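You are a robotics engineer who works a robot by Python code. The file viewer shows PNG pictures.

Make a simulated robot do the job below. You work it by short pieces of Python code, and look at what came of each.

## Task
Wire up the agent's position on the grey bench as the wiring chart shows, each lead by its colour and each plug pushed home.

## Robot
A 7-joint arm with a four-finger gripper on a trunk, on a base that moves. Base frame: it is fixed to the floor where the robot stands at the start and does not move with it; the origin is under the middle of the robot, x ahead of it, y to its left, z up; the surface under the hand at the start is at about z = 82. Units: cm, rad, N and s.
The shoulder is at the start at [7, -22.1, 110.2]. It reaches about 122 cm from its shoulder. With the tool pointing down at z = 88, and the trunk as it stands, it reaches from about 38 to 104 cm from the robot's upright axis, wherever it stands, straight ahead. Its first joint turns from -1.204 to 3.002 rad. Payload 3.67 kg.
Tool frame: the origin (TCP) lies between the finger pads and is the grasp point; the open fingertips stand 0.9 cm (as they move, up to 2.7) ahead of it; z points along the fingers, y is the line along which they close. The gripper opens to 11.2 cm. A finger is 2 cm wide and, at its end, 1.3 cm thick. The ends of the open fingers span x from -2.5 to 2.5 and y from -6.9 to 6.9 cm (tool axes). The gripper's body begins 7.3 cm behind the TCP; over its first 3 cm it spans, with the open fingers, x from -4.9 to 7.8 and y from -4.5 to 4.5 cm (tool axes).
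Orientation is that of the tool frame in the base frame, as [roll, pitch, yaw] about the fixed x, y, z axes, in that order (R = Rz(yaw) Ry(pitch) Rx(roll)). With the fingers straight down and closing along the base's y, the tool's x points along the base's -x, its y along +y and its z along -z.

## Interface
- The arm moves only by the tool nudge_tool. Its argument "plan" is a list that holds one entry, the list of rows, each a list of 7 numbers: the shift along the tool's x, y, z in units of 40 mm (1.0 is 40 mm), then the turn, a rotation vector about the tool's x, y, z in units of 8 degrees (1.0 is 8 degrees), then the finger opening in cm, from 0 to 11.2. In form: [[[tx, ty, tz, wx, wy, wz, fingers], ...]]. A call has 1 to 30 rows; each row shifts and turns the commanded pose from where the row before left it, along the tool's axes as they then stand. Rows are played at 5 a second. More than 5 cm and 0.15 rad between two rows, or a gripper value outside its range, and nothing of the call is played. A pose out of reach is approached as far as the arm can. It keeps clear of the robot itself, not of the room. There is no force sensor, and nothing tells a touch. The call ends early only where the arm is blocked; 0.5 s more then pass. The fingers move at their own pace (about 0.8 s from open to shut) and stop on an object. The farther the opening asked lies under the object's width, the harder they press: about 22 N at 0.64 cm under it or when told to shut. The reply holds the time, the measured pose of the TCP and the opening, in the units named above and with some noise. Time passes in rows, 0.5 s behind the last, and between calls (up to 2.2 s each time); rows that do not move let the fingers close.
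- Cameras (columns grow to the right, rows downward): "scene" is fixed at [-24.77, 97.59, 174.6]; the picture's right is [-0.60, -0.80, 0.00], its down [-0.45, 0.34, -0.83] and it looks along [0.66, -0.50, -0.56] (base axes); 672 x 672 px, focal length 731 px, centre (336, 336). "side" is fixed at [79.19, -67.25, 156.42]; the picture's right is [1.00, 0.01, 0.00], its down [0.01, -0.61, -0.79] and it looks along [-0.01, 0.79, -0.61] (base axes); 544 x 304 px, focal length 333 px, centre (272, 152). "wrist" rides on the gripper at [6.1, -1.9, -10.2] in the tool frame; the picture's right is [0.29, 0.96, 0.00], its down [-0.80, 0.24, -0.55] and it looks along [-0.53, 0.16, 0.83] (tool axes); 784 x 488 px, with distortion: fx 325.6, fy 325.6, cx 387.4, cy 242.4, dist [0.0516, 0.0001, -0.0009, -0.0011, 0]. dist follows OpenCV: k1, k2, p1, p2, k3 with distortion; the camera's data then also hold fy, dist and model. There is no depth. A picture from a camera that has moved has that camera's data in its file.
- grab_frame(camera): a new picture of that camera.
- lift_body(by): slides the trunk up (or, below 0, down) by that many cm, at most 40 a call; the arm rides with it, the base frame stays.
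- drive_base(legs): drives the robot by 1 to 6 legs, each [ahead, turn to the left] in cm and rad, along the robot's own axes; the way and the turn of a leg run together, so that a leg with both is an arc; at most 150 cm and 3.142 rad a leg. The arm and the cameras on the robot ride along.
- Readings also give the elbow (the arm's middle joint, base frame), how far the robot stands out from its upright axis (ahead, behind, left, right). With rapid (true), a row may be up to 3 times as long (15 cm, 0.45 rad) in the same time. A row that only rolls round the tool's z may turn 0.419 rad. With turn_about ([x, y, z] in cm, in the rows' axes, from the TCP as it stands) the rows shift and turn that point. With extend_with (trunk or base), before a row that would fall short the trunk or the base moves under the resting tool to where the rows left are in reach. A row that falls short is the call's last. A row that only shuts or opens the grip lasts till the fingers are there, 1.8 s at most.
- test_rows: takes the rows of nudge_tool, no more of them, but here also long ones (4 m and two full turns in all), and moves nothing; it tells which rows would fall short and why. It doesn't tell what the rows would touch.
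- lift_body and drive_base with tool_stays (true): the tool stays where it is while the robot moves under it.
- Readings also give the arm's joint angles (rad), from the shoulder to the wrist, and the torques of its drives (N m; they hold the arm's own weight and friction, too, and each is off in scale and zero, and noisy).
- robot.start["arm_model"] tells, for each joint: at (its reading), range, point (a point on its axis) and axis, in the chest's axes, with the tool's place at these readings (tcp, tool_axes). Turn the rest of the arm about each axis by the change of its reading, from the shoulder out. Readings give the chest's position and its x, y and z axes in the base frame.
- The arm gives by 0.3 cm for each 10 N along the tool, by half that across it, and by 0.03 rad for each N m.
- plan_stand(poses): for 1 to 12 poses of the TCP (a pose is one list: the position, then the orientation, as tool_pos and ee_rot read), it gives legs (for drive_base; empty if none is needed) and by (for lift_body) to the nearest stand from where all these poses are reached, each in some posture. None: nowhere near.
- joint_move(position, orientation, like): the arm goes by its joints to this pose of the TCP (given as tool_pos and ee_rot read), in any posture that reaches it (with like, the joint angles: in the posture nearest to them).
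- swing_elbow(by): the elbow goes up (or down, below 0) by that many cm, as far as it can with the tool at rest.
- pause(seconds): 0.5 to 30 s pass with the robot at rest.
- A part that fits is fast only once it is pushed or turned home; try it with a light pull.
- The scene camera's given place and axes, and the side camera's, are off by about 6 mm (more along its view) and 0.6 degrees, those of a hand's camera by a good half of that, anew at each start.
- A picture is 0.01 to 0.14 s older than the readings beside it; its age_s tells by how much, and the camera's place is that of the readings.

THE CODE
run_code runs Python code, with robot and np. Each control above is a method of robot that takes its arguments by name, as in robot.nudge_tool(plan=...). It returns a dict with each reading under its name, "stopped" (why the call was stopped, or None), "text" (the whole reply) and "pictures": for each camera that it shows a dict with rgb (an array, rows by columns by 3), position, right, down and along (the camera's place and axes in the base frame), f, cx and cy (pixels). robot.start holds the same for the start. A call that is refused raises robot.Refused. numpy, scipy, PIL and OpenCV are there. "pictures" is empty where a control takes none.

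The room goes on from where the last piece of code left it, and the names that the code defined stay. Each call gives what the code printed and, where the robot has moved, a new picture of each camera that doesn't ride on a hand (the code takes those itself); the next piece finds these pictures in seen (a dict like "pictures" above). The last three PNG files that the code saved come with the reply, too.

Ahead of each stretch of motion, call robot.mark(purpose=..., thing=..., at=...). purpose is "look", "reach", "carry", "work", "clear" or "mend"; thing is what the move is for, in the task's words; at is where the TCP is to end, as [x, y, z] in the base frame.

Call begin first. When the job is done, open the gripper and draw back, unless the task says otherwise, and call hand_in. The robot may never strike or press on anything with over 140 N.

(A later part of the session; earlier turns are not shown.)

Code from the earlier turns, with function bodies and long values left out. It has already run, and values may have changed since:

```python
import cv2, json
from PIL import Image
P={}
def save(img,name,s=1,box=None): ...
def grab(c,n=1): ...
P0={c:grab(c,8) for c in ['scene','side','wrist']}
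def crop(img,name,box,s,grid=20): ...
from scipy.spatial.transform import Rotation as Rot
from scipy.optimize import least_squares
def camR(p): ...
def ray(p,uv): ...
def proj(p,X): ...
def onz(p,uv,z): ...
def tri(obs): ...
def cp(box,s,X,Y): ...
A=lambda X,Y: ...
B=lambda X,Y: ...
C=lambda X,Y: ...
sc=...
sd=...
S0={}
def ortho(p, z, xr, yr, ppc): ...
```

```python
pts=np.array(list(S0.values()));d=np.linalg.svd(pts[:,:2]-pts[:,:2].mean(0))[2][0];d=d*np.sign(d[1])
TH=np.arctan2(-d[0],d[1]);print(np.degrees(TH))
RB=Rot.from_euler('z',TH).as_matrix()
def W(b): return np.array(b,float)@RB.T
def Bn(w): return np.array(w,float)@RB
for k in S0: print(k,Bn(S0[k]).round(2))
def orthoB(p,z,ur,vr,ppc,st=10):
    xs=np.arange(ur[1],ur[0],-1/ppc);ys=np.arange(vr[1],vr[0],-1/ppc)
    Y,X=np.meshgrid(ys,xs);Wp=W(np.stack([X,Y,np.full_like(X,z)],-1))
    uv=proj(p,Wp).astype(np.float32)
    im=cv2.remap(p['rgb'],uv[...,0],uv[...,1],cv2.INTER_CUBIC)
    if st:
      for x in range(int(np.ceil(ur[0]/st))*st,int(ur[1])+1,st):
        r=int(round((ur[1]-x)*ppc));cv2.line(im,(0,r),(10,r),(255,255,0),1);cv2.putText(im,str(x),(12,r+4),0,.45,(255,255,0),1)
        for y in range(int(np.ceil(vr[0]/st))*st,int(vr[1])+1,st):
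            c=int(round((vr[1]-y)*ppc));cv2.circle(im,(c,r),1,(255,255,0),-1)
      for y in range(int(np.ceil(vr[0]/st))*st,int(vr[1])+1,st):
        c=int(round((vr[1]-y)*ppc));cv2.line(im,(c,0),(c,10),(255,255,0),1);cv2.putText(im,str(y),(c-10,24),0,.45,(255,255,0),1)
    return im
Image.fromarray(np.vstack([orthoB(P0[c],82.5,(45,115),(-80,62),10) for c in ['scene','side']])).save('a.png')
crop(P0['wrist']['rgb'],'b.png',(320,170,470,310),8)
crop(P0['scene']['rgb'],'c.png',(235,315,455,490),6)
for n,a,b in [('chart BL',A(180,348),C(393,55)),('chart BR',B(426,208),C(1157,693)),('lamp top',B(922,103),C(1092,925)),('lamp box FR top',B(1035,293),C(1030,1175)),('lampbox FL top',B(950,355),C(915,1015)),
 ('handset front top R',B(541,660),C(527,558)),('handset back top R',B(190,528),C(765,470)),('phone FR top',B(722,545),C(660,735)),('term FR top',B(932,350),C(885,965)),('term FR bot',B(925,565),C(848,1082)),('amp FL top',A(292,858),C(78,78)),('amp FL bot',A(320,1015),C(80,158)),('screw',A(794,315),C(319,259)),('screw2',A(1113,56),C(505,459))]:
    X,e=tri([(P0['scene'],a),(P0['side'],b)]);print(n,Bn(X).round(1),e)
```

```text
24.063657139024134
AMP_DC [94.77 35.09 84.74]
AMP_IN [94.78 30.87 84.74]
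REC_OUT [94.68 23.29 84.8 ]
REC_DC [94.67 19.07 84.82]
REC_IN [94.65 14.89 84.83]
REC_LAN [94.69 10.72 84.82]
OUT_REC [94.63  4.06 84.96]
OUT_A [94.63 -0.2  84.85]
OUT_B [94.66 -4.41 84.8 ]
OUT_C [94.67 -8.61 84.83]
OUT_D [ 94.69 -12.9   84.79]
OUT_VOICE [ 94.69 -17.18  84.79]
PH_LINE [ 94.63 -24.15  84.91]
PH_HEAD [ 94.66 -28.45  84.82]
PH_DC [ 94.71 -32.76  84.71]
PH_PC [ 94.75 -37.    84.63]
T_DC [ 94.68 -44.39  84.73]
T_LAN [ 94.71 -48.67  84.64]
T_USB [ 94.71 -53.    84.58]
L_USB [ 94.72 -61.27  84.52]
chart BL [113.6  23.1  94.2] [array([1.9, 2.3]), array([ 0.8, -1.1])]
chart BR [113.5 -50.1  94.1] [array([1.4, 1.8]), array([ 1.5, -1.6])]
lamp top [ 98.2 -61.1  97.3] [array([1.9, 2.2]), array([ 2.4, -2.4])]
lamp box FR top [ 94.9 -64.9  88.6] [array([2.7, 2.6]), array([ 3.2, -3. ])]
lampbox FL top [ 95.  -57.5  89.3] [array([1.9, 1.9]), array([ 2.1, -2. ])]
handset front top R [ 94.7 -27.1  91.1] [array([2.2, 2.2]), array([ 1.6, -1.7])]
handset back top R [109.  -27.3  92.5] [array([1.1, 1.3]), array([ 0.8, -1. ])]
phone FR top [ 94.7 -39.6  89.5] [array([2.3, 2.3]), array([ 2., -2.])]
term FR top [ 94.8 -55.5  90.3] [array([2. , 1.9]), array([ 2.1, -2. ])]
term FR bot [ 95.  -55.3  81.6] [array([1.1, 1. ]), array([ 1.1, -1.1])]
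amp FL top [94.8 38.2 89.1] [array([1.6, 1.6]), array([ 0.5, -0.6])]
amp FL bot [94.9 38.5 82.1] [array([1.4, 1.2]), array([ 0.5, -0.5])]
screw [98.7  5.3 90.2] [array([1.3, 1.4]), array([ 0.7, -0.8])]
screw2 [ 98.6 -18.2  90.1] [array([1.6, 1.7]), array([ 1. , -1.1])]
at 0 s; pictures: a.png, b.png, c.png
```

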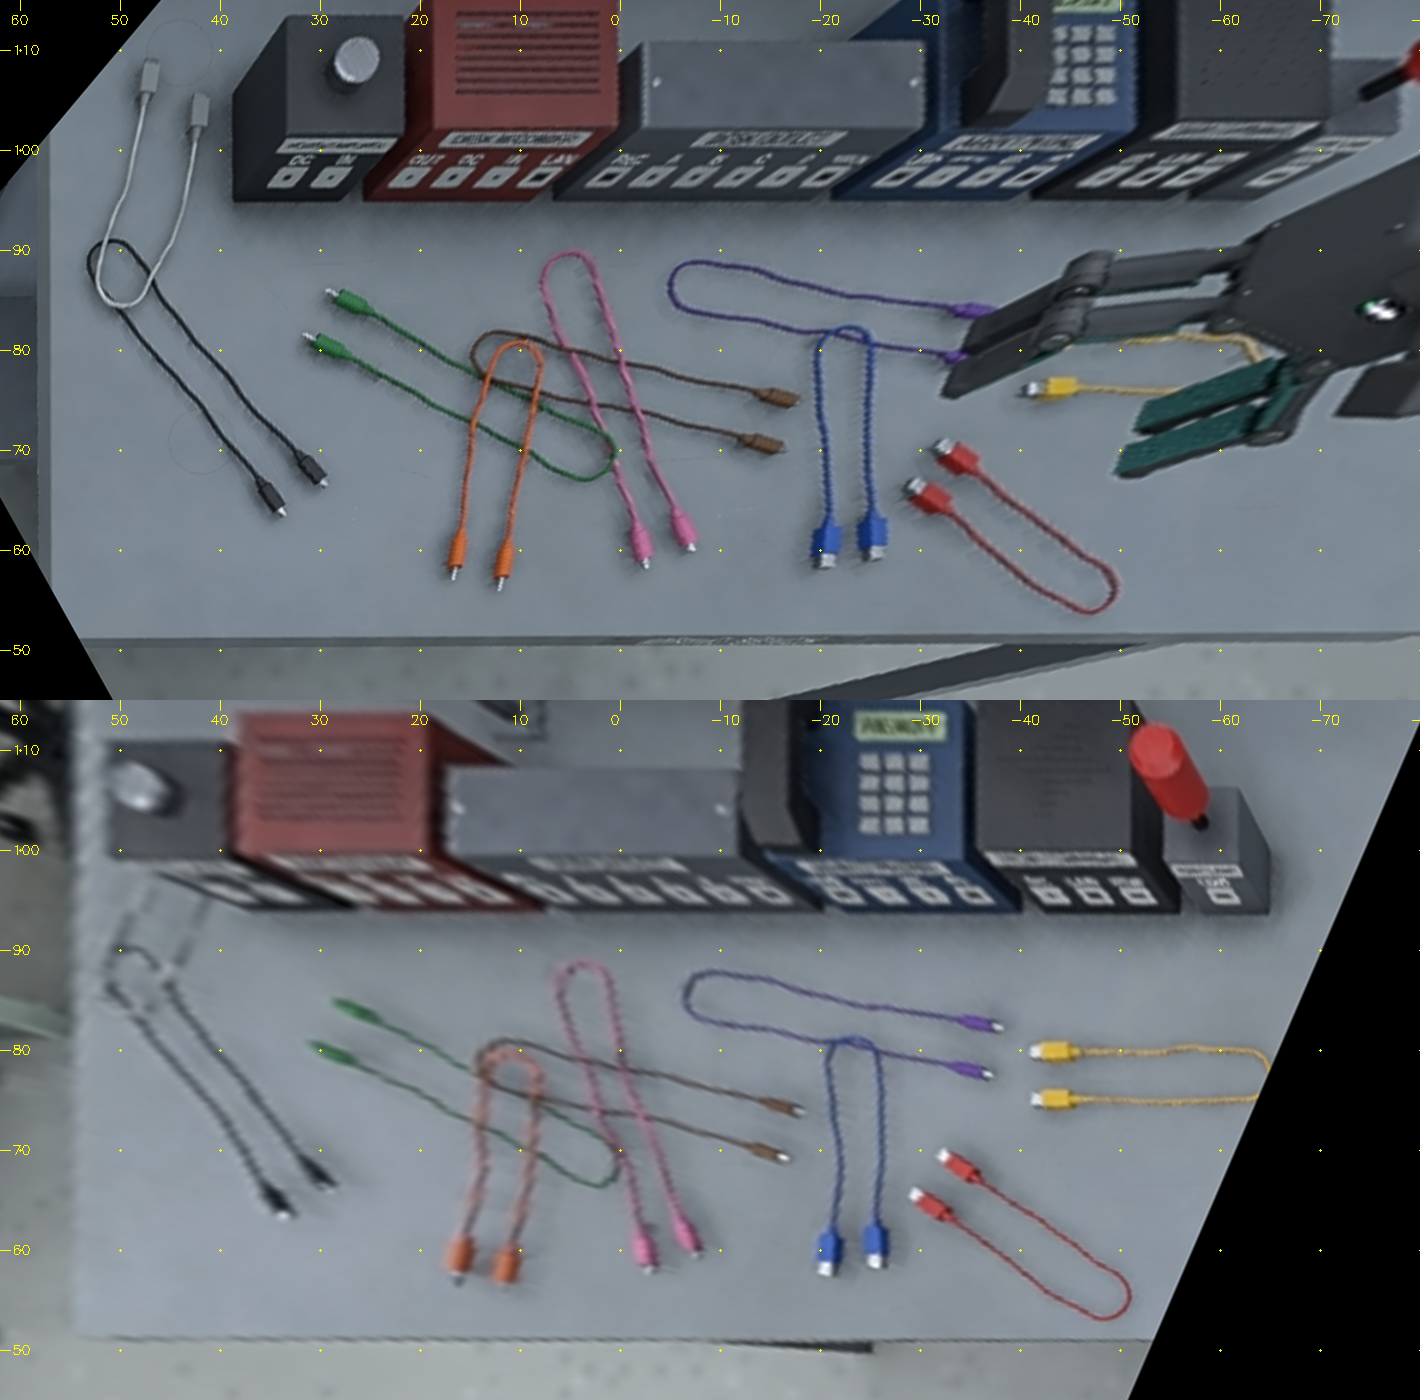

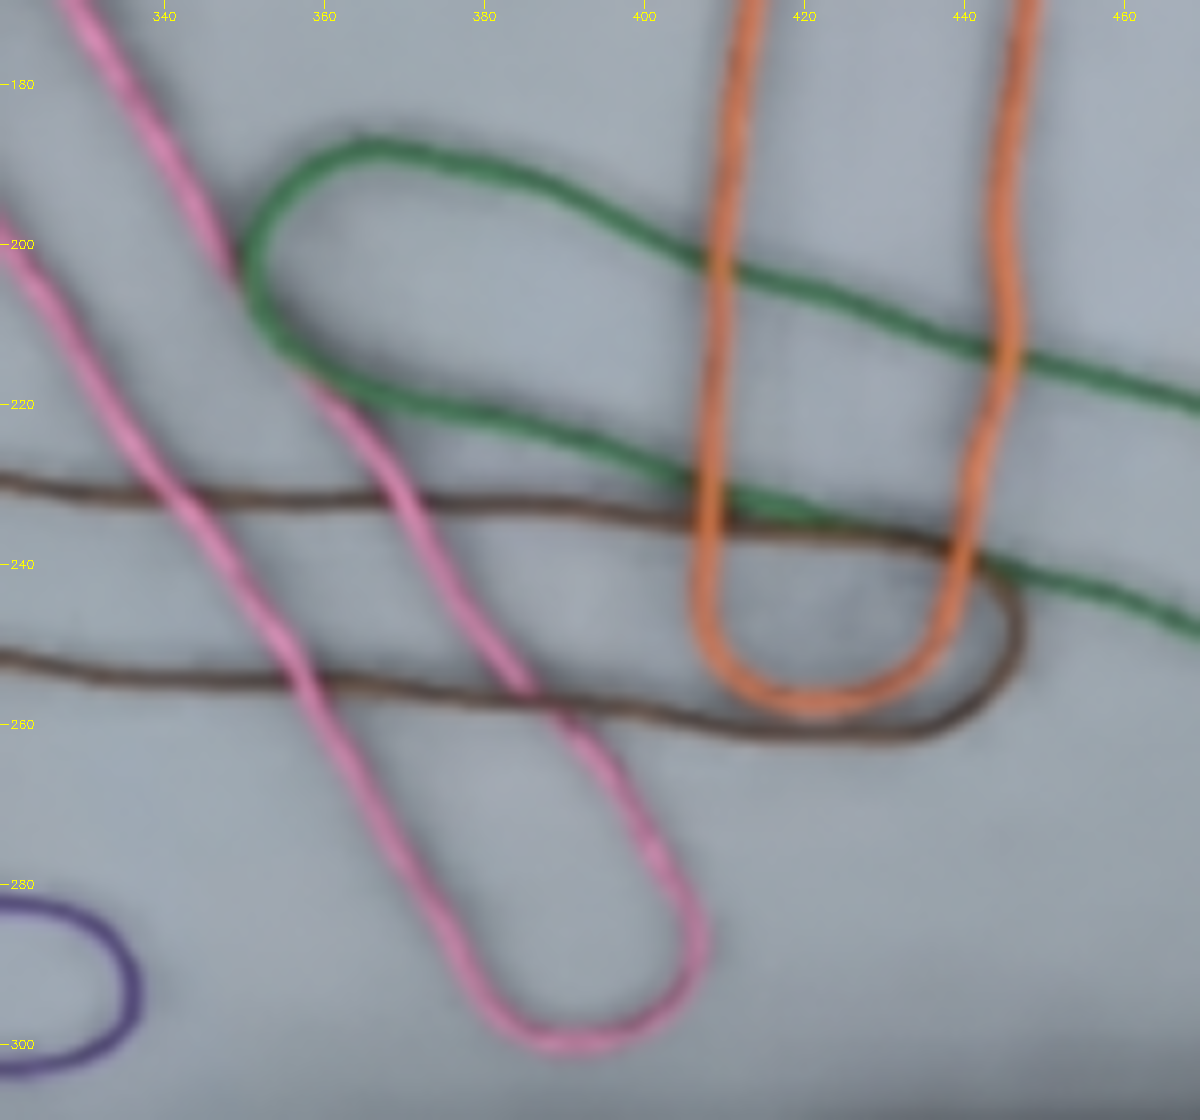

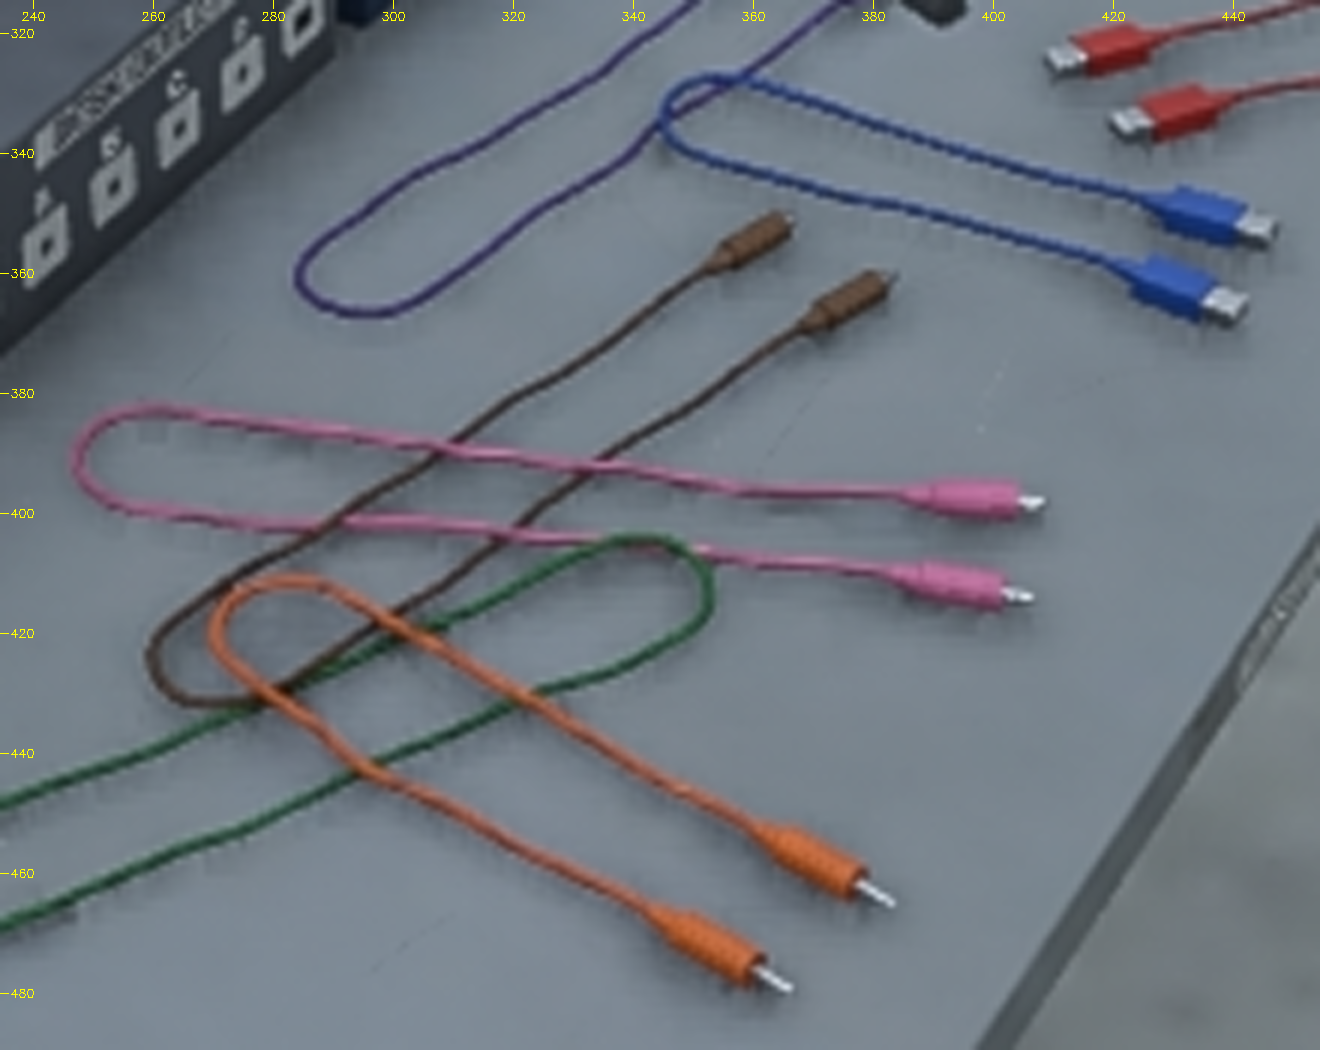

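```python
AM=robot.start['arm_model'];Q0=np.array(AM['at']);AP=np.array(AM['point']);AX=np.array(AM['axis']);AX/=np.linalg.norm(AX,axis=1)[:,None];RG=np.array(AM['range'])
TA=np.array(AM['tool_axes']).T
def fk(q,full=False):
    R=np.eye(3);t=np.zeros(3);pts=[]
    for i in range(7):
        pts.append(R@AP[i]+t)
        Ri=Rot.from_rotvec(AX[i]*(q[i]-Q0[i])).as_matrix()
        t=t+R@(AP[i]-Ri@AP[i]);R=R@Ri
    if full: return R@AM['tcp']+t,R@TA,np.array(pts)
    return R@AM['tcp']+t,R@TA
def Rtool(h):  # upright hand, plug (−x of tool) pointing at bench heading h (deg, 0 = into the sockets, + = left)
    return Rot.from_euler('xyz',[np.pi,0,np.pi+TH+np.radians(h)]).as_matrix()
def eul(R): return Rot.from_matrix(R).as_euler('xyz')
def pose(b,h): return list(map(float,np.r_[W(b),eul(Rtool(h))]))
PL={'white':(105.5,47.3,-8),'white2':(102,42.2,-8),'black':(66,35,-145),'black2':(69,31.5,-145),'green':(84,26,62),'green2':(79.5,28,62),'orange':(61,16,175),'orange2':(60,11.3,175),
'pink':(62,-2,-168),'pink2':(63.5,-6,-165),'brown':(75,-14.5,-103),'brown2':(70.5,-13,-103),'blue':(61.5,-20.8,178),'blue2':(62,-25.5,180),'red':(68,-35,55),'red2':(64,-32,55),'purple':(83,-34.5,-100),'purple2':(78.5,-33.5,-100),'yellow':(80,-45,90),'yellow2':(75.5,-45,90)}
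ps=[pose((91,35,87),0),pose((91,-61.3,87),0),pose((91,-61.3,97),0)]+[pose((PL[k][0],PL[k][1],85),PL[k][2]) for k in ['black','orange2','pink','blue2','red2','green']]
for x in (ps,ps+[pose((104,47,85),-8)],[pose((104,47,85),-8),pose((91,-61.3,87),0)]):
    print(robot.plan_stand(poses=x)['text'])
print(np.linalg.norm(AP[3]-AP[1]),np.linalg.norm(AP[5]-AP[3]))
for q4 in (0.035,0.3,0.6,1,2.2,2.513):
    q=Q0.copy();q[3]=q4;p=fk(q,1)[2];print(q4,np.linalg.norm(p[5]-p[1]))
crop(P0['scene']['rgb'],'a.png',(400,200,672,672),2)
```

```text
legs: [[0.0, 0.785], [31.82, 0.0], [0.0, -0.785]]
by: 10.0
legs: [[0.0, 0.983], [27.04, 0.0], [0.0, -0.459]]
by: 20.0
legs: [[0.0, 0.895], [48.02, 0.0], [0.0, -0.895]]
by: 10.0
52.13195661012543 48.14671328346308
0.035 100.12411832183898
0.3 99.98255579243681
0.6 97.71182735130154
1 91.29273233344314
2.2 52.001041918349955
2.513 38.05976004741458
at 0 s; pictures: scene, side, a.png
```

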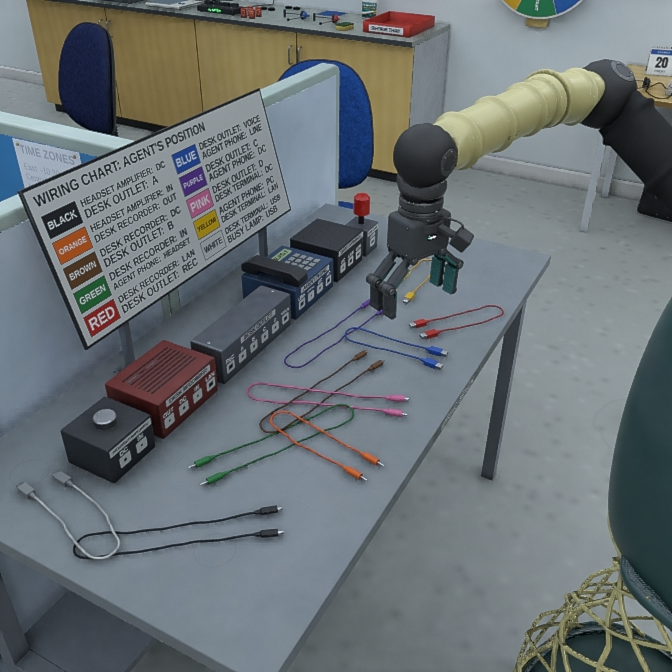

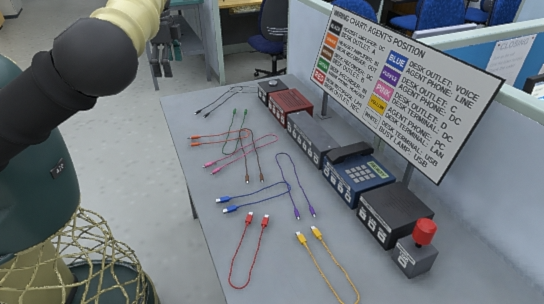

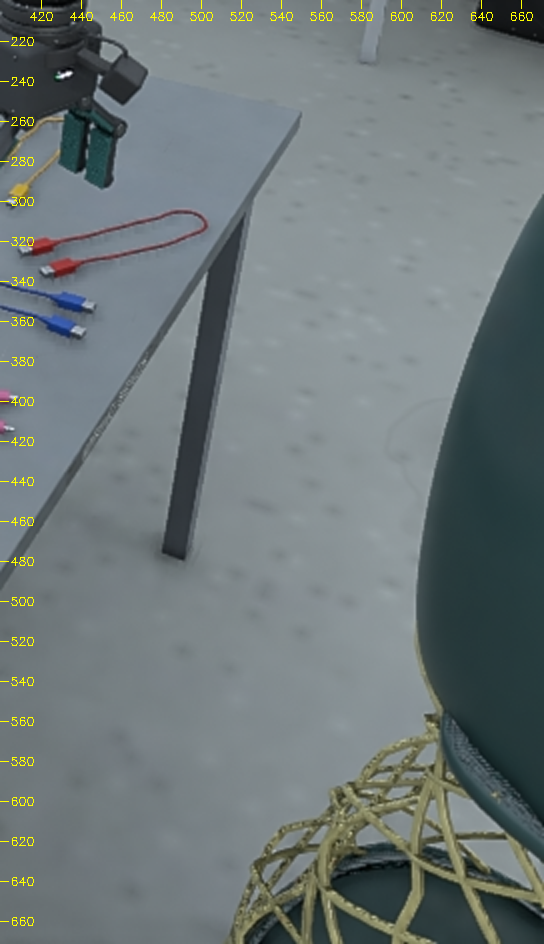

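```python
def ik(p,R,q0,wz=None):
    def f(q):
        a,b,pts=fk(q,1)
        r=np.r_[(a-p),20*Rot.from_matrix(b@R.T).as_rotvec()]
        return np.r_[r,0.02*(q-q0)] if wz is None else np.r_[r,0.002*(q-q0),0.05*(swivel(pts)-wz)]
    s=least_squares(f,q0);return s.x,np.abs(s.fun[:6]).max()
def swivel(pts):
    a=pts[5]-pts[1];a/=np.linalg.norm(a);e=pts[3]-pts[1];e-=a*(e@a)
    up=np.array([0,0,1.])-a*a[2];up/=np.linalg.norm(up);rt=np.cross(a,up)
    return np.degrees(np.arctan2(e@rt,e@up))
print('swivel now',swivel(fk(Q0,1)[2]))
def study(au,av,hd,zc,sw):
    c=W((au,av,zc));Rc=Rot.from_euler('z',TH+np.radians(hd)).as_matrix()
    L=[('AMP',(91,35,87),0),('OUTB',(91,-4,87),0),('PHDC',(91,-33,87),0),('LUSB',(91,-61.3,87),0)]+[(k,(PL[k][0],PL[k][1],85),PL[k][2]) for k in ['white','black','green','orange2','pink','brown','blue','red2','purple','yellow']]
    for n,b,h in L:
        q,e=ik(Rc.T@(W(b)-c),Rc.T@Rtool(h),Q0,sw)
        w=lambda a:(a+np.pi)%(2*np.pi)-np.pi
        print('%8s'%n,np.round(w(q),2),'flip j5,j7',np.round(w(q[[4,6]]+np.pi),2),round(e,2))
for sw in (55,25):
    print(sw);study(15,21,6,128,sw)
```

```text
swivel now 68.35679143810485
55
     AMP [ 1.76  0.2   0.9   1.51  1.84  0.97 -1.87] flip j5,j7 [-1.3   1.27] 0.0
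    OUTB [ 1.9   0.81  0.7   1.76  1.72  0.92 -2.24] flip j5,j7 [-1.42  0.91] 0.0
    PHDC [ 2.02  1.12  0.53  1.55  1.82  0.96 -2.79] flip j5,j7 [-1.32  0.35] 0.0
    LUSB [1.75 1.21 0.77 0.95 2.03 1.11 2.85] flip j5,j7 [-1.11 -0.29] 0.0
   white [ 1.55 -0.15  0.92  0.7   2.08  1.16 -2.15] flip j5,j7 [-1.06  0.99] 0.0
   black [1.81 0.16 0.87 2.04 1.49 0.88 1.32] flip j5,j7 [-1.65 -1.82] 0.0
   green [ 1.79  0.36  0.84  1.78  1.67  0.9  -2.81] flip j5,j7 [-1.47  0.33] 0.0
 orange2 [1.87 0.63 0.65 2.41 1.14 0.91 2.  ] flip j5,j7 [-2.   -1.14] 0.0
    pink [2.   0.96 0.47 2.4  1.15 0.91 1.34] flip j5,j7 [-1.99 -1.8 ] 0.0
   brown [ 2.12  1.09  0.4   2.09  1.45  0.87 -0.35] flip j5,j7 [-1.69  2.79] 0.0
    blue [ 2.16  1.29 -2.88 -2.01 -1.77  0.85  0.83] flip j5,j7 [ 1.38 -2.31] 0.0
    red2 [-0.01  1.82  2.47  2.13  1.42  0.87  2.82] flip j5,j7 [-1.72 -0.32] 0.0
  purple [ 2.19  1.22  0.33  1.71  1.71  0.91 -0.98] flip j5,j7 [-1.43  2.16] 0.0
  yellow [2.39 1.32 0.12 1.62 1.77 0.93 1.77] flip j5,j7 [-1.38 -1.37] 0.0
25
     AMP [ 1.98 -0.07  0.49  1.51  2.4   0.65 -2.14] flip j5,j7 [-0.74  1.01] 0.0
    OUTB [ 2.11  0.46  0.22  1.76  2.22  0.54 -2.48] flip j5,j7 [-0.92  0.67] 0.0
    PHDC [ 2.18  0.78  0.01  1.55  2.38  0.63 -3.05] flip j5,j7 [-0.76  0.09] 0.0
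    LUSB [1.96 1.   0.1  0.95 2.6  0.93 2.65] flip j5,j7 [-0.54 -0.49] 0.0
   white [ 1.66 -0.28  0.45  0.7   2.64  1.03 -2.29] flip j5,j7 [-0.5   0.85] 0.0
   black [ 2.09 -0.16  0.56  2.04  1.78  0.42  1.27] flip j5,j7 [-1.36 -1.87] 0.0
   green [ 2.03  0.05  0.44  1.78  2.15  0.5  -3.02] flip j5,j7 [-0.99  0.12] 0.0
 orange2 [2.11 0.21 0.32 2.41 0.98 0.46 2.39] flip j5,j7 [-2.16 -0.75] 0.0
    pink [2.18 0.51 0.11 2.4  0.99 0.46 1.72] flip j5,j7 [-2.15 -1.42] 0.0
   brown [ 2.26  0.67  0.    2.09  1.7   0.41 -0.35] flip j5,j7 [-1.45  2.79] 0.0
    blue [-0.7   2.29  2.87  2.31  1.21  0.42  1.29] flip j5,j7 [-1.93 -1.85] 0.0
    red2 [-0.56  2.2   2.7   2.13  1.61  0.4   2.86] flip j5,j7 [-1.53 -0.28] 0.0
  purple [ 2.28  0.85 -0.1   1.71  2.22  0.53 -1.22] flip j5,j7 [-0.92  1.93] 0.0
  yellow [ 2.35  0.96 -0.22  1.62  2.31  0.58  1.51] flip j5,j7 [-0.84 -1.63] 0.0
at 0 s; pictures: none, as the robot has not moved
```

```python
LOG=[]
def rd(r):
    global LAST
    LAST=r;LOG.append({k:v for k,v in r.items() if k not in('pictures','text')});return r
t=W((17,21,0));a=float(np.arctan2(t[1],t[0]));L=float(np.hypot(t[0],t[1]))
robot.mark(purpose='reach',thing='purple lead (a stand square to the bench)',at=[float(x) for x in W((62.6,49.7,134))])
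r=rd(robot.drive_base(legs=[[0,a],[L,0],[0,float(TH-a)]]));print(r['text'])
r=rd(robot.lift_body(by=18));print(r['text'])
P1={c:grab(c,4) for c in ['scene','side','wrist']}
print({k:v for k,v in P1['wrist'].items() if k not in('rgb',)})
save(P1['wrist']['rgb'][::-1,::-1].copy(),'a.png',1.7)
```

```text
time: 7.6
tool_pos: [37.26, 71.3, 116.03]
ee_rot: [-3.141, -0.002, -2.73]
gripper_width: 11.2
joint angles: [2.119, 0.012, 1.648, 1.752, 2.124, 1.546, -1.386]
joint torques: [24.33, 14.18, 19.79, -12.04, -0.1, -0.16, -0.36]
elbow: [61.57, 29.77, 137.36]
trunk travel left (down, up): [-55.0, 29.0]
robot x, y, heading: [6.78, 26.51, 0.409]
stands out: [60.1, 28.0, 36.5, 30.0]
chest position: [6.86, 26.82, 110.22]
chest axes: [[0.9166, 0.3998, -0.0002], [-0.3998, 0.9166, -0.0003], [0.0001, 0.0003, 1.0]]
time: 10.4
tool_pos: [37.31, 71.46, 134.16]
ee_rot: [3.141, -0.001, -2.73]
gripper_width: 11.2
joint angles: [2.117, 0.014, 1.648, 1.754, 2.122, 1.548, -1.386]
joint torques: [25.19, 12.83, 19.47, -11.66, -0.11, -0.18, -0.25]
elbow: [61.51, 29.94, 155.6]
trunk travel left (down, up): [-73.0, 11.0]
robot x, y, heading: [6.78, 26.51, 0.409]
stands out: [60.2, 28.0, 36.4, 30.0]
chest position: [6.98, 26.87, 128.14]
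chest axes: [[0.9161, 0.4009, -0.0003], [-0.4009, 0.9161, 0.0002], [0.0004, -0.0001, 1.0]]
{'position': array([ 32.52,  67.28, 144.43]), 'right': array([-6.468e-01,  7.627e-01, -6.000e-04]), 'down': array([0.6345, 0.5385, 0.5545]), 'along': array([ 0.4232,  0.3584, -0.8322]), 'f': 325.6, 'cx': 387.4, 'cy': 242.4, 'fy': 325.6, 'dist': array([ 0.0516,  0.0001, -0.0009, -0.0011,  0.    ]), 'model': 'radial', 'age_s': 0.032, 'r': {'stopped': None, 'text': 'taken', 'taken': ''}}
at 10 s; pictures: scene, side, a.png
```

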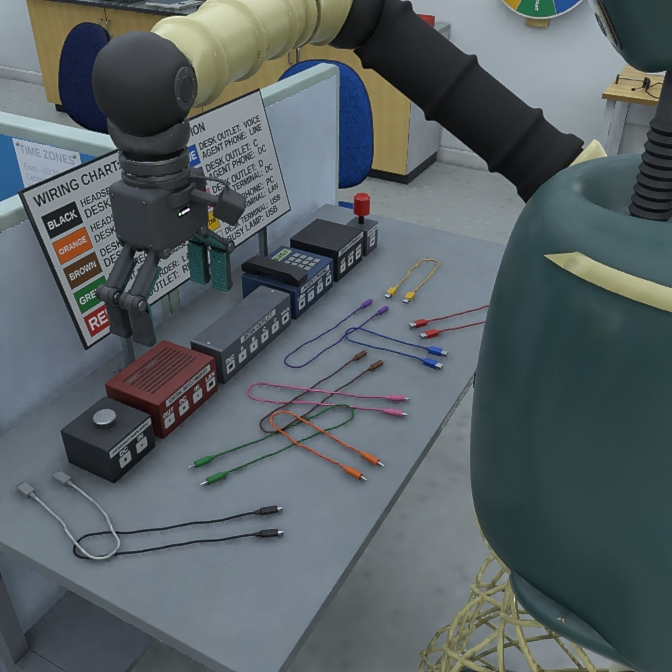

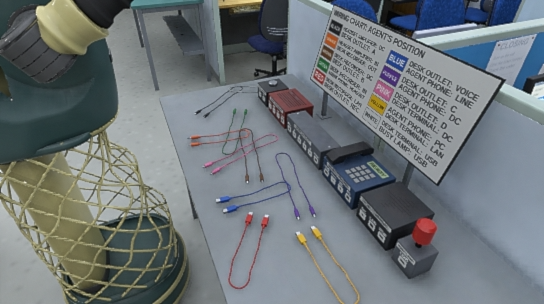

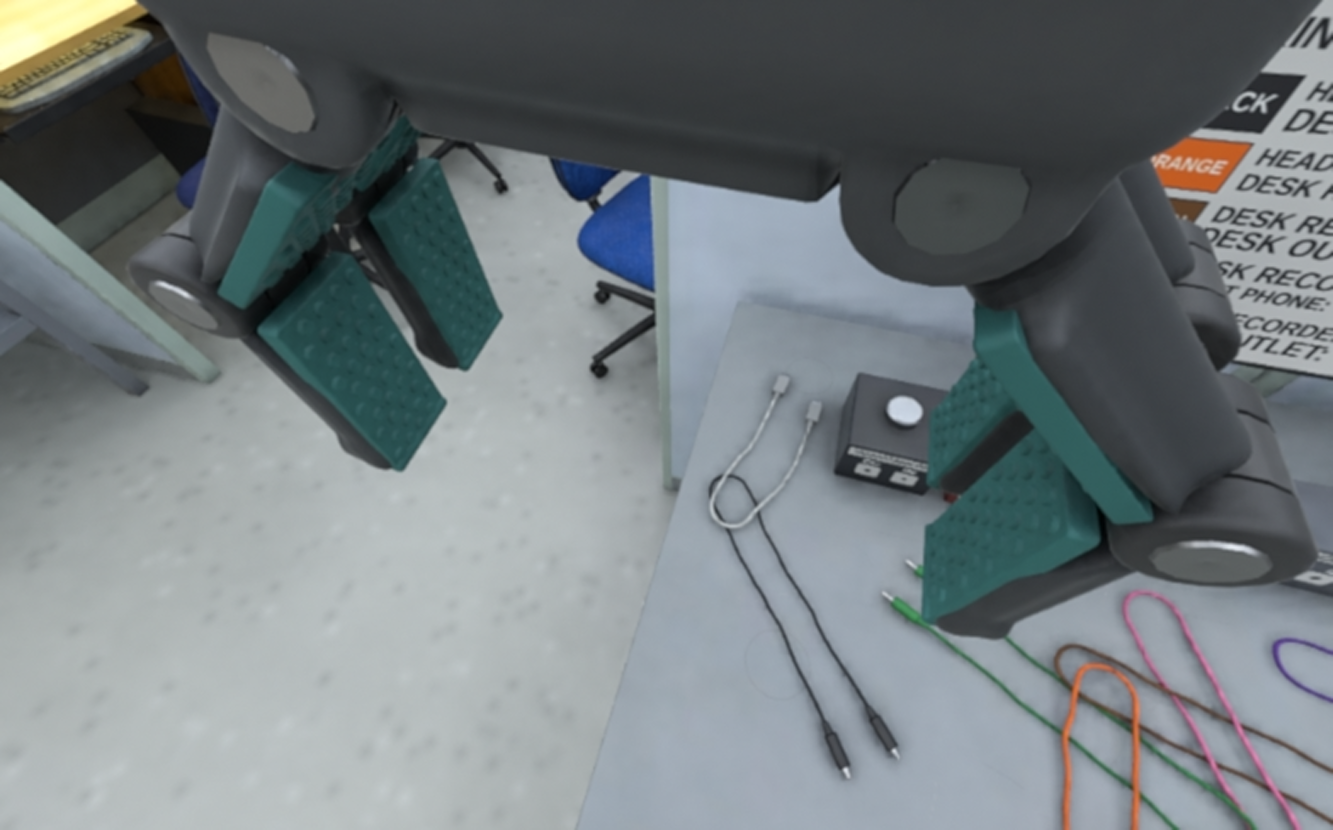

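```python
def chest():
    return np.array(LAST['chest position']),np.array(LAST['chest axes']).T
c,Rc=chest()
tb=(83,-34,101);h=-98
q,e=ik(Rc.T@(W(tb)-c),Rc.T@Rtool(h),np.array([2.2,1.0,0.2,1.7,-1.3,-0.9,2.1]),45);print(q.round(2),e)
robot.mark(purpose='reach',thing='purple lead, first plug',at=[float(x) for x in W((83,-34,85))])
ps=pose(tb,h)
r=rd(robot.joint_move(position=ps[:3],orientation=ps[3:],like=[float(x) for x in q]));print(r['text']);print(ps)
P2={c:grab(c,4) for c in ['scene','side','wrist']}
print({k:v for k,v in P2['wrist'].items() if k not in('rgb',)})
save(P2['wrist']['rgb'][::-1,::-1].copy(),'a.png',1.7)
```

```text
[ 2.52  0.93  0.09  1.8  -1.11 -0.91  2.01] 7.680808399591432e-08
time: 16.9
tool_pos: [89.69, 2.71, 100.92]
ee_rot: [3.14, 0.0, 1.857]
gripper_width: 11.2
joint angles: [2.527, 0.876, 0.037, 1.801, -1.038, -0.85, 1.963]
joint torques: [21.01, -18.48, 14.57, -8.94, 0.02, -0.11, -0.3]
elbow: [58.15, -18.29, 153.16]
trunk travel left (down, up): [-73.0, 11.0]
robot x, y, heading: [6.78, 26.51, 0.409]
stands out: [74.2, 28.0, 30.0, 71.1]
chest position: [7.02, 26.83, 128.19]
chest axes: [[0.9162, 0.4008, -0.0005], [-0.4008, 0.9162, 0.0006], [0.0007, -0.0003, 1.0]]
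[89.65026530447406, 2.7982013575533644, 101.0, 3.141592653589793, 0.0, 1.8511600337823602]
{'position': array([ 86.21,   8.16, 111.17]), 'right': array([0.8382, 0.5454, 0.004 ]), 'down': array([ 0.4529, -0.7002,  0.5519]), 'along': array([ 0.3038, -0.4608, -0.8339]), 'f': 325.6, 'cx': 387.4, 'cy': 242.4, 'fy': 325.6, 'dist': array([ 0.0516,  0.0001, -0.0009, -0.0011,  0.    ]), 'model': 'radial', 'age_s': 0.035, 'r': {'stopped': None, 'text': 'taken', 'taken': ''}}
at 17 s; pictures: scene, side, a.png
```

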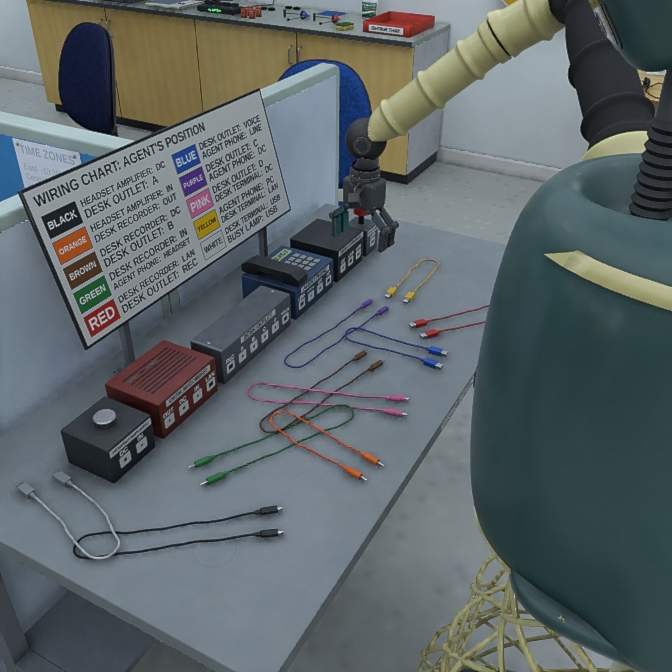

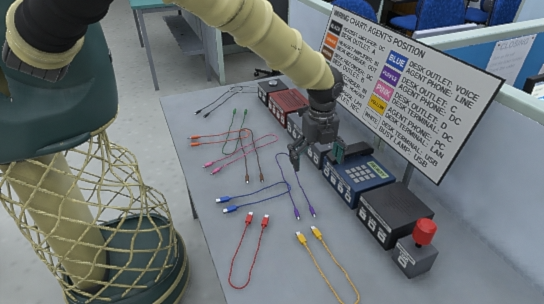

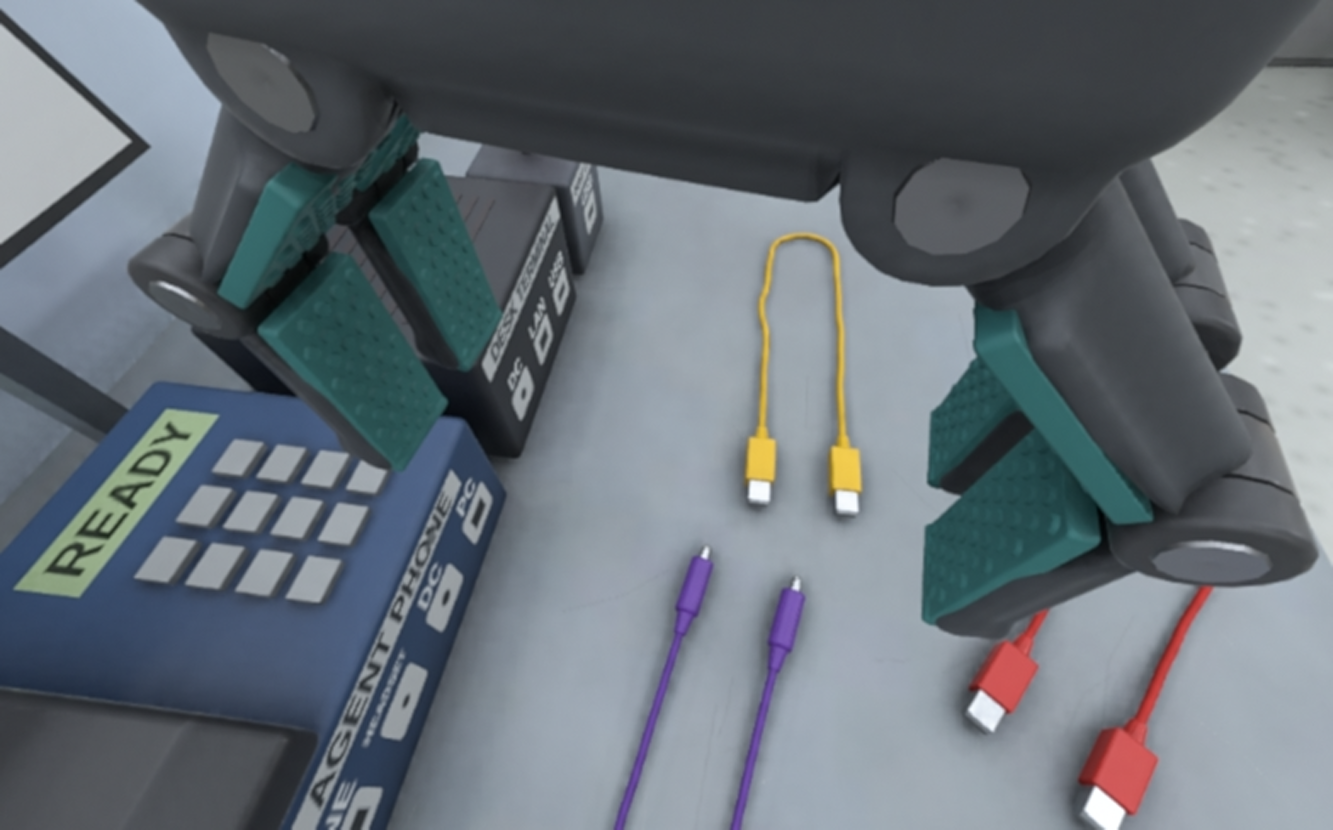

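```python
def RT(r): return Rot.from_euler('xyz',r['ee_rot']).as_matrix()
CAMLOG=[(robot.start,P0['wrist']),(LOG[1],P1['wrist']),(LOG[2],P2['wrist'])]
for r,p in CAMLOG:
    R=RT(r);print((R.T@(p['position']-np.array(r['tool_pos']))).round(2),(camR(p)@R).round(4).tolist())
    c,Rc=np.array(r['chest position']),np.array(r['chest axes']).T
    a,b=fk(np.array(r['joint angles']));print('  fk',(Rc@a+c).round(2),r['tool_pos'])
Image.fromarray(orthoB(P2['wrist'],82.6,(60,100),(-60,-20),30,2)).save('a.png')
crop(P2['wrist']['rgb'][::-1,::-1].copy(),'b.png',(380,240,540,410),7)
crop(P2['wrist']['rgb'][::-1,::-1].copy(),'c.png',(550,350,710,488),7)
```

```text
[  6.06  -1.83 -10.43] [[0.288, 0.9576, -0.0007], [-0.7973, 0.2394, -0.5541], [-0.5305, 0.1602, 0.8325]]
  fk [ 45.58  28.77 116.24] [45.6, 28.67, 116.03]
[  6.07  -1.91 -10.27] [[0.2876, 0.9578, 0.0015], [-0.7964, 0.24, -0.5552], [-0.5321, 0.1587, 0.8318]]
  fk [ 37.28  71.31 134.1 ] [37.31, 71.46, 134.16]
[  6.21  -1.78 -10.25] [[0.2866, 0.9581, -0.0025], [-0.7996, 0.2377, -0.5515], [-0.5278, 0.16, 0.8342]]
  fk [ 89.74   2.81 101.  ] [89.69, 2.71, 100.92]
at 17 s; pictures: a.png, b.png, c.png
```

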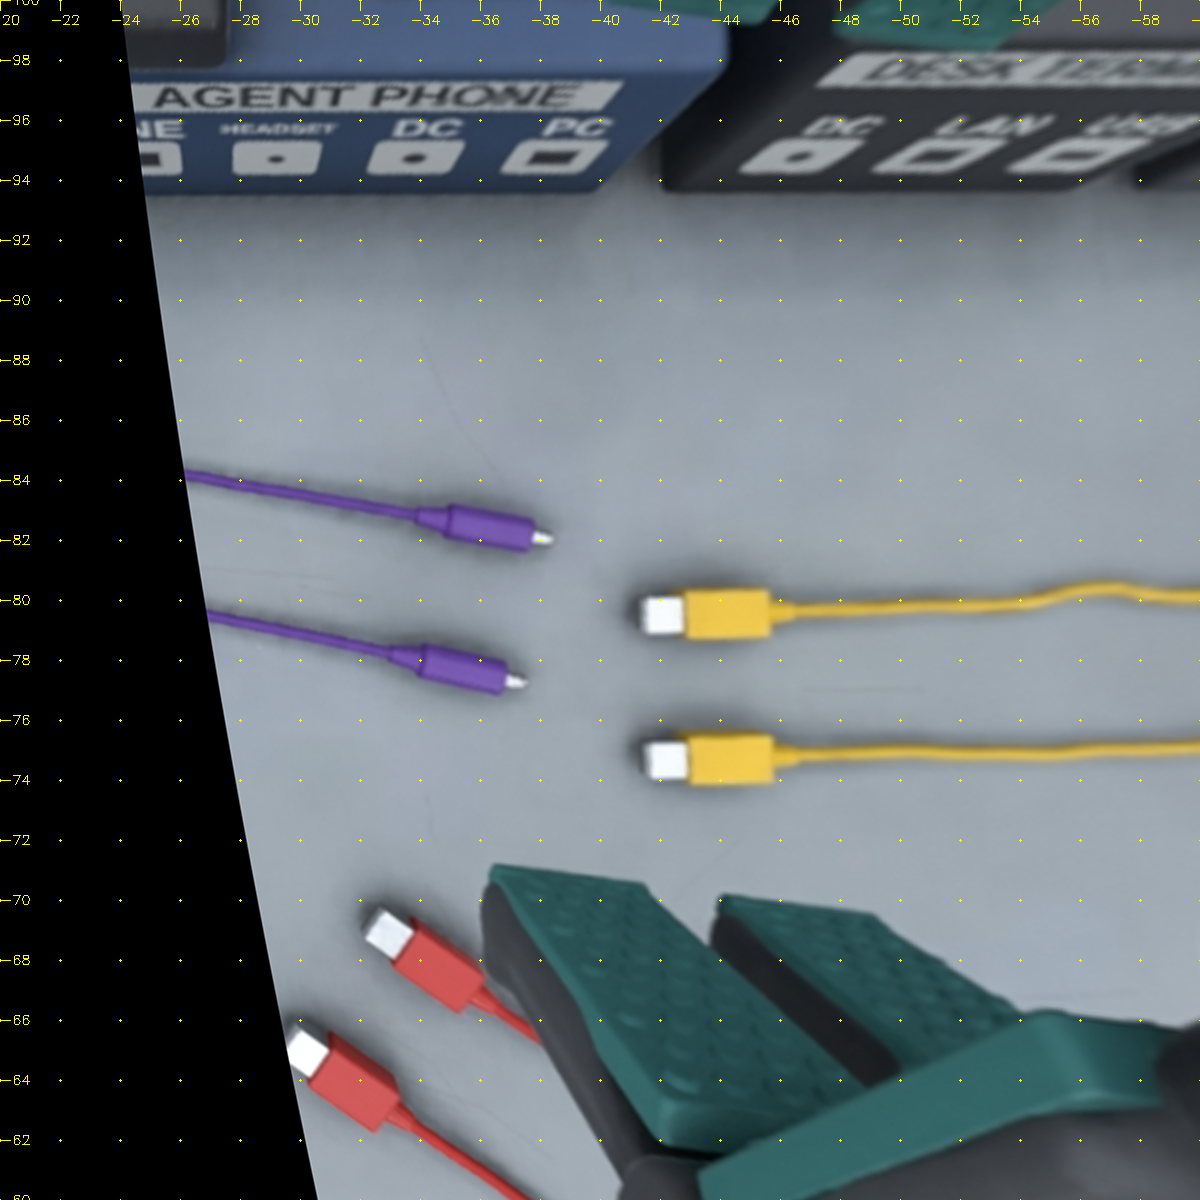

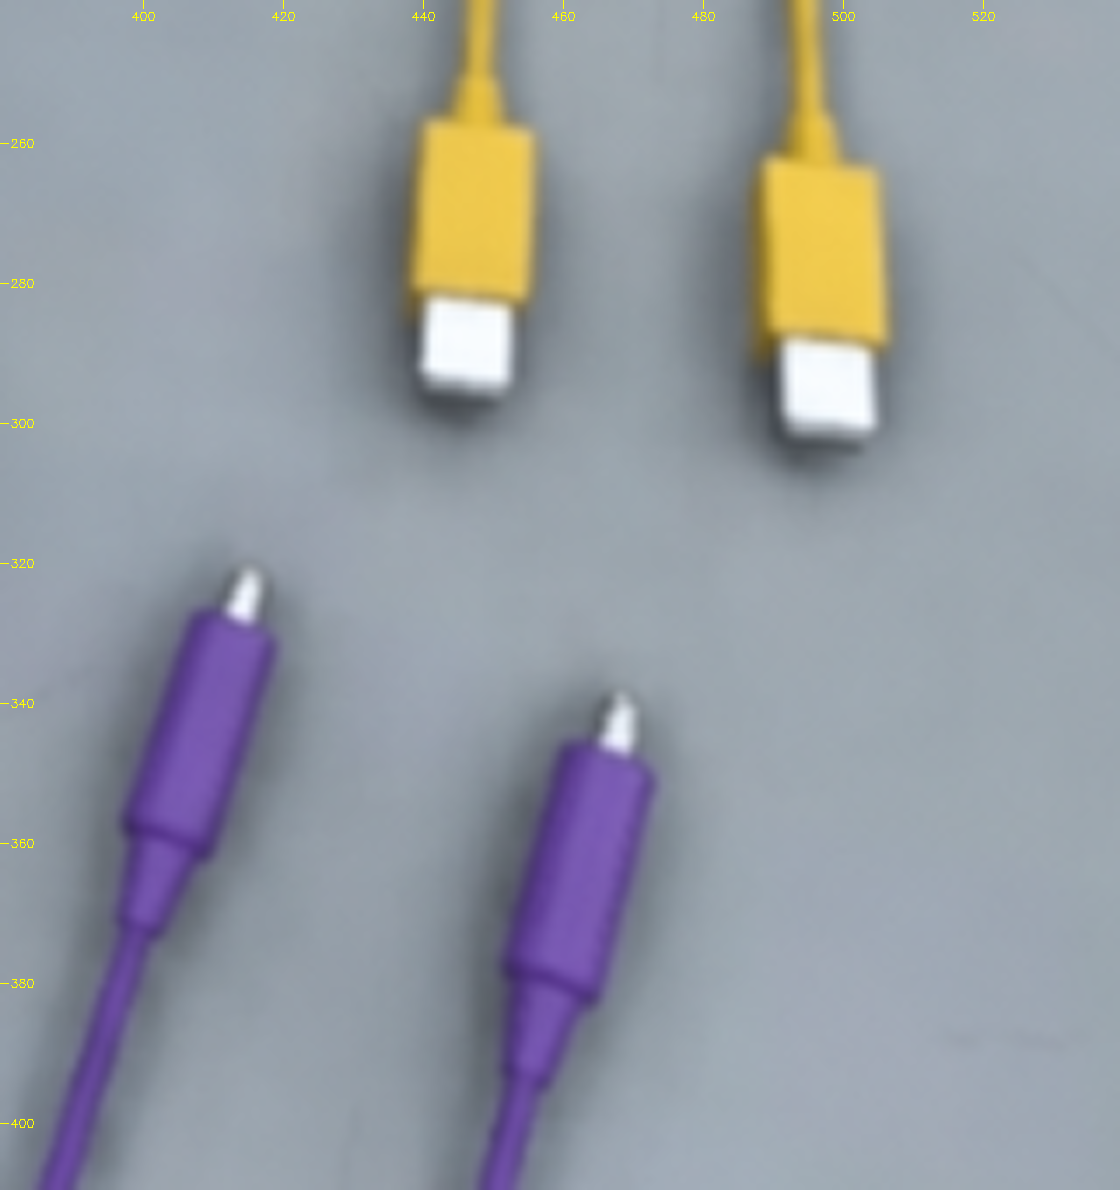

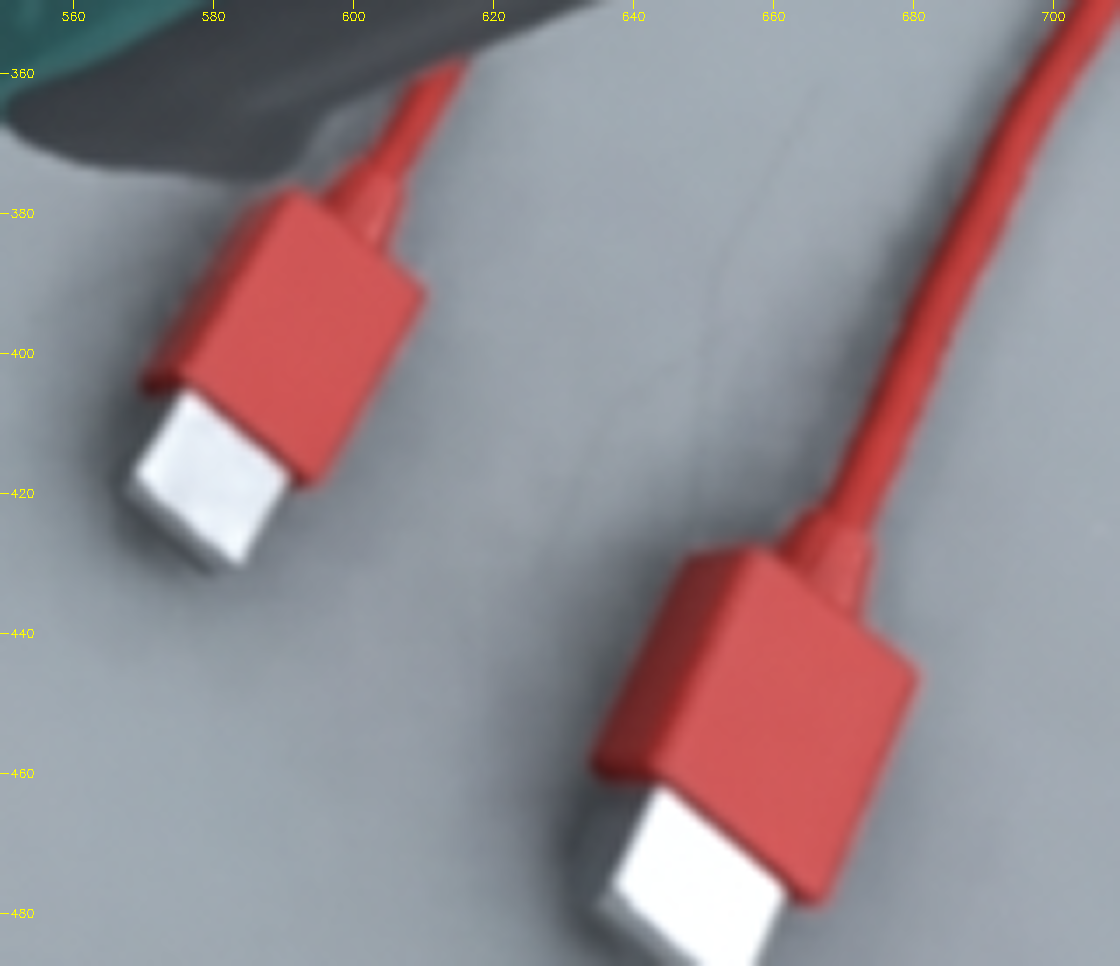

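```python
CMD={'p':np.array(tb,float),'h':-98.,'g':11.2,'R':Rtool(-98)}
TILT=np.zeros(2)   # pitch about tool y, roll about tool x (deg)
def Rfull(h,pt=0,rl=0): return Rtool(h)@Rot.from_euler('yx',[pt,rl],degrees=True).as_matrix()
def mkrows(wps,vmax=3.6,wmax=8.2,blend=0.5,ease=True,start=None):
    # wps: (u,v,z,heading,grip[,pitch,roll]) in bench axes; corners are rounded
    s0=start or CMD
    pts=[np.r_[s0['p'],s0['h'],s0['g'],s0.get('pt',0),s0.get('rl',0)]]+[np.r_[np.array(w,float),np.zeros(7-len(w))] for w in wps]
    den=[]
    def cost(d): return np.maximum(np.linalg.norm(d[...,:3],axis=-1)/vmax,np.linalg.norm(d[...,[3,5,6]],axis=-1)/wmax)
    cur=pts[0]
    for i in range(1,len(pts)):
        if i<len(pts)-1:
            l0=cost(pts[i]-pts[i-1])+1e-9;l1=cost(pts[i+1]-pts[i])+1e-9;b=min(blend*l0,blend*l1,2.0)
            a_=pts[i]+(pts[i-1]-pts[i])*b/l0;c_=pts[i]+(pts[i+1]-pts[i])*b/l1
            den+=list(np.linspace(cur,a_,30));t=np.linspace(0,1,30)[:,None];den+=list((1-t)**2*a_+2*t*(1-t)*pts[i]+t*t*c_);cur=c_
        else: den+=list(np.linspace(cur,pts[i],30))
    den=np.array(den);s=np.r_[0,np.cumsum(cost(np.diff(den,axis=0))+1e-9)]
    n=max(1,int(np.ceil(s[-1]+(1.3 if ease else 0))))
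    w=np.ones(n)
    if ease and n>=3: w[0]=.5;w[-1]=.4;w[-2]=.8 if n>3 else 1
    ss=np.r_[0,np.cumsum(w)]/w.sum()*s[-1]
    X=np.array([np.interp(ss,s,den[:,j]) for j in range(7)]).T
    X[-1]=pts[-1]
    rows=[]
    for a_,b_ in zip(X[:-1],X[1:]):
        Ra=Rfull(a_[3],a_[5],a_[6]);Rb=Rfull(b_[3],b_[5],b_[6])
        rows.append([float(x) for x in np.r_[Ra.T@W(b_[:3]-a_[:3])/4,np.degrees(Rot.from_matrix(Ra.T@Rb).as_rotvec())/8,b_[4]]])
    return rows,X
def play(rows,X):
    i=0
    while i<len(rows):
        ch=rows[i:i+30];r=rd(robot.nudge_tool(plan=[ch]));i+=len(ch)
        x=X[i];CMD.update(p=x[:3].copy(),h=x[3],g=x[4],pt=x[5],rl=x[6]);LOG[-1]['cmd']=x.copy()
        if r['stopped']: print('STOPPED',r['text']);raise RuntimeError('stopped')
    return r
def go(wps,test=True,**k):
    rows,X=mkrows(wps,**k)
    if test and len(rows)>6:
        t=robot.test_rows(plan=[rows[:30]])['text']
        global TT;TT=t
        if 'short' in t and not OKT(t): print(t);raise RuntimeError('test')
    r=play(rows,X);show(r);return r
def OKT(t): return False
def show(r):
    R=RB.T@RT(r)
    print('t',r['time'],'cmd',CMD['p'].round(2),round(CMD['h'],1),'read',Bn(r['tool_pos']).round(2),'w',r['gripper_width'],'q',r['joint angles'],'chest z',r['chest position'][2])
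def mark(purpose,thing,b): robot.mark(purpose=purpose,thing=thing,at=[round(float(x),1) for x in W(b)])
SH=[]
def shot(n=4):
    p=grab('wrist',n);p['cmd']=dict(CMD);p['read']=LOG[-1];SH.append(p)
    R=Rfull(CMD['h'],CMD.get('pt',0),CMD.get('rl',0))
    print('shot',len(SH)-1,'cam in cmd frame',(R.T@(p['position']-W(CMD['p']))).round(2),(camR(p)@R)[[0,2]].round(4).tolist())
    return p
def up(p): return p['rgb'][::-1,::-1].copy()
SH+=[P0['wrist'],P1['wrist']];shot()
rows,X=mkrows([(82.7,-34.45,89,-99.7,3.2)],vmax=3)
print(robot.test_rows(plan=[rows]))
r=play(rows,X);show(r);p=shot()
save(up(p),'a.png',1.7)
Image.fromarray(orthoB(p,82.6,(70,100),(-54,-24),35,2)).save('b.png')
```

```text
shot 2 cam in cmd frame [  6.1   -1.82 -10.17] [[0.2922, 0.9564, -0.004], [-0.5269, 0.1644, 0.8339]]
{'stopped': None, 'text': 'every row is in reach', 'every row is in reach': '', 'pictures': {}}
t 19.2 cmd [ 82.7  -34.45  89.  ] -99.7 read [ 82.78 -34.73  89.04] w 3.2 q [2.286, 0.869, 0.072, 1.745, -1.084, -0.674, 2.018] chest z 128.19
shot 3 cam in cmd frame [  6.01  -1.66 -10.32] [[0.2927, 0.9562, -0.0024], [-0.5286, 0.164, 0.8329]]
at 19 s; pictures: scene, side, a.png, b.png
```

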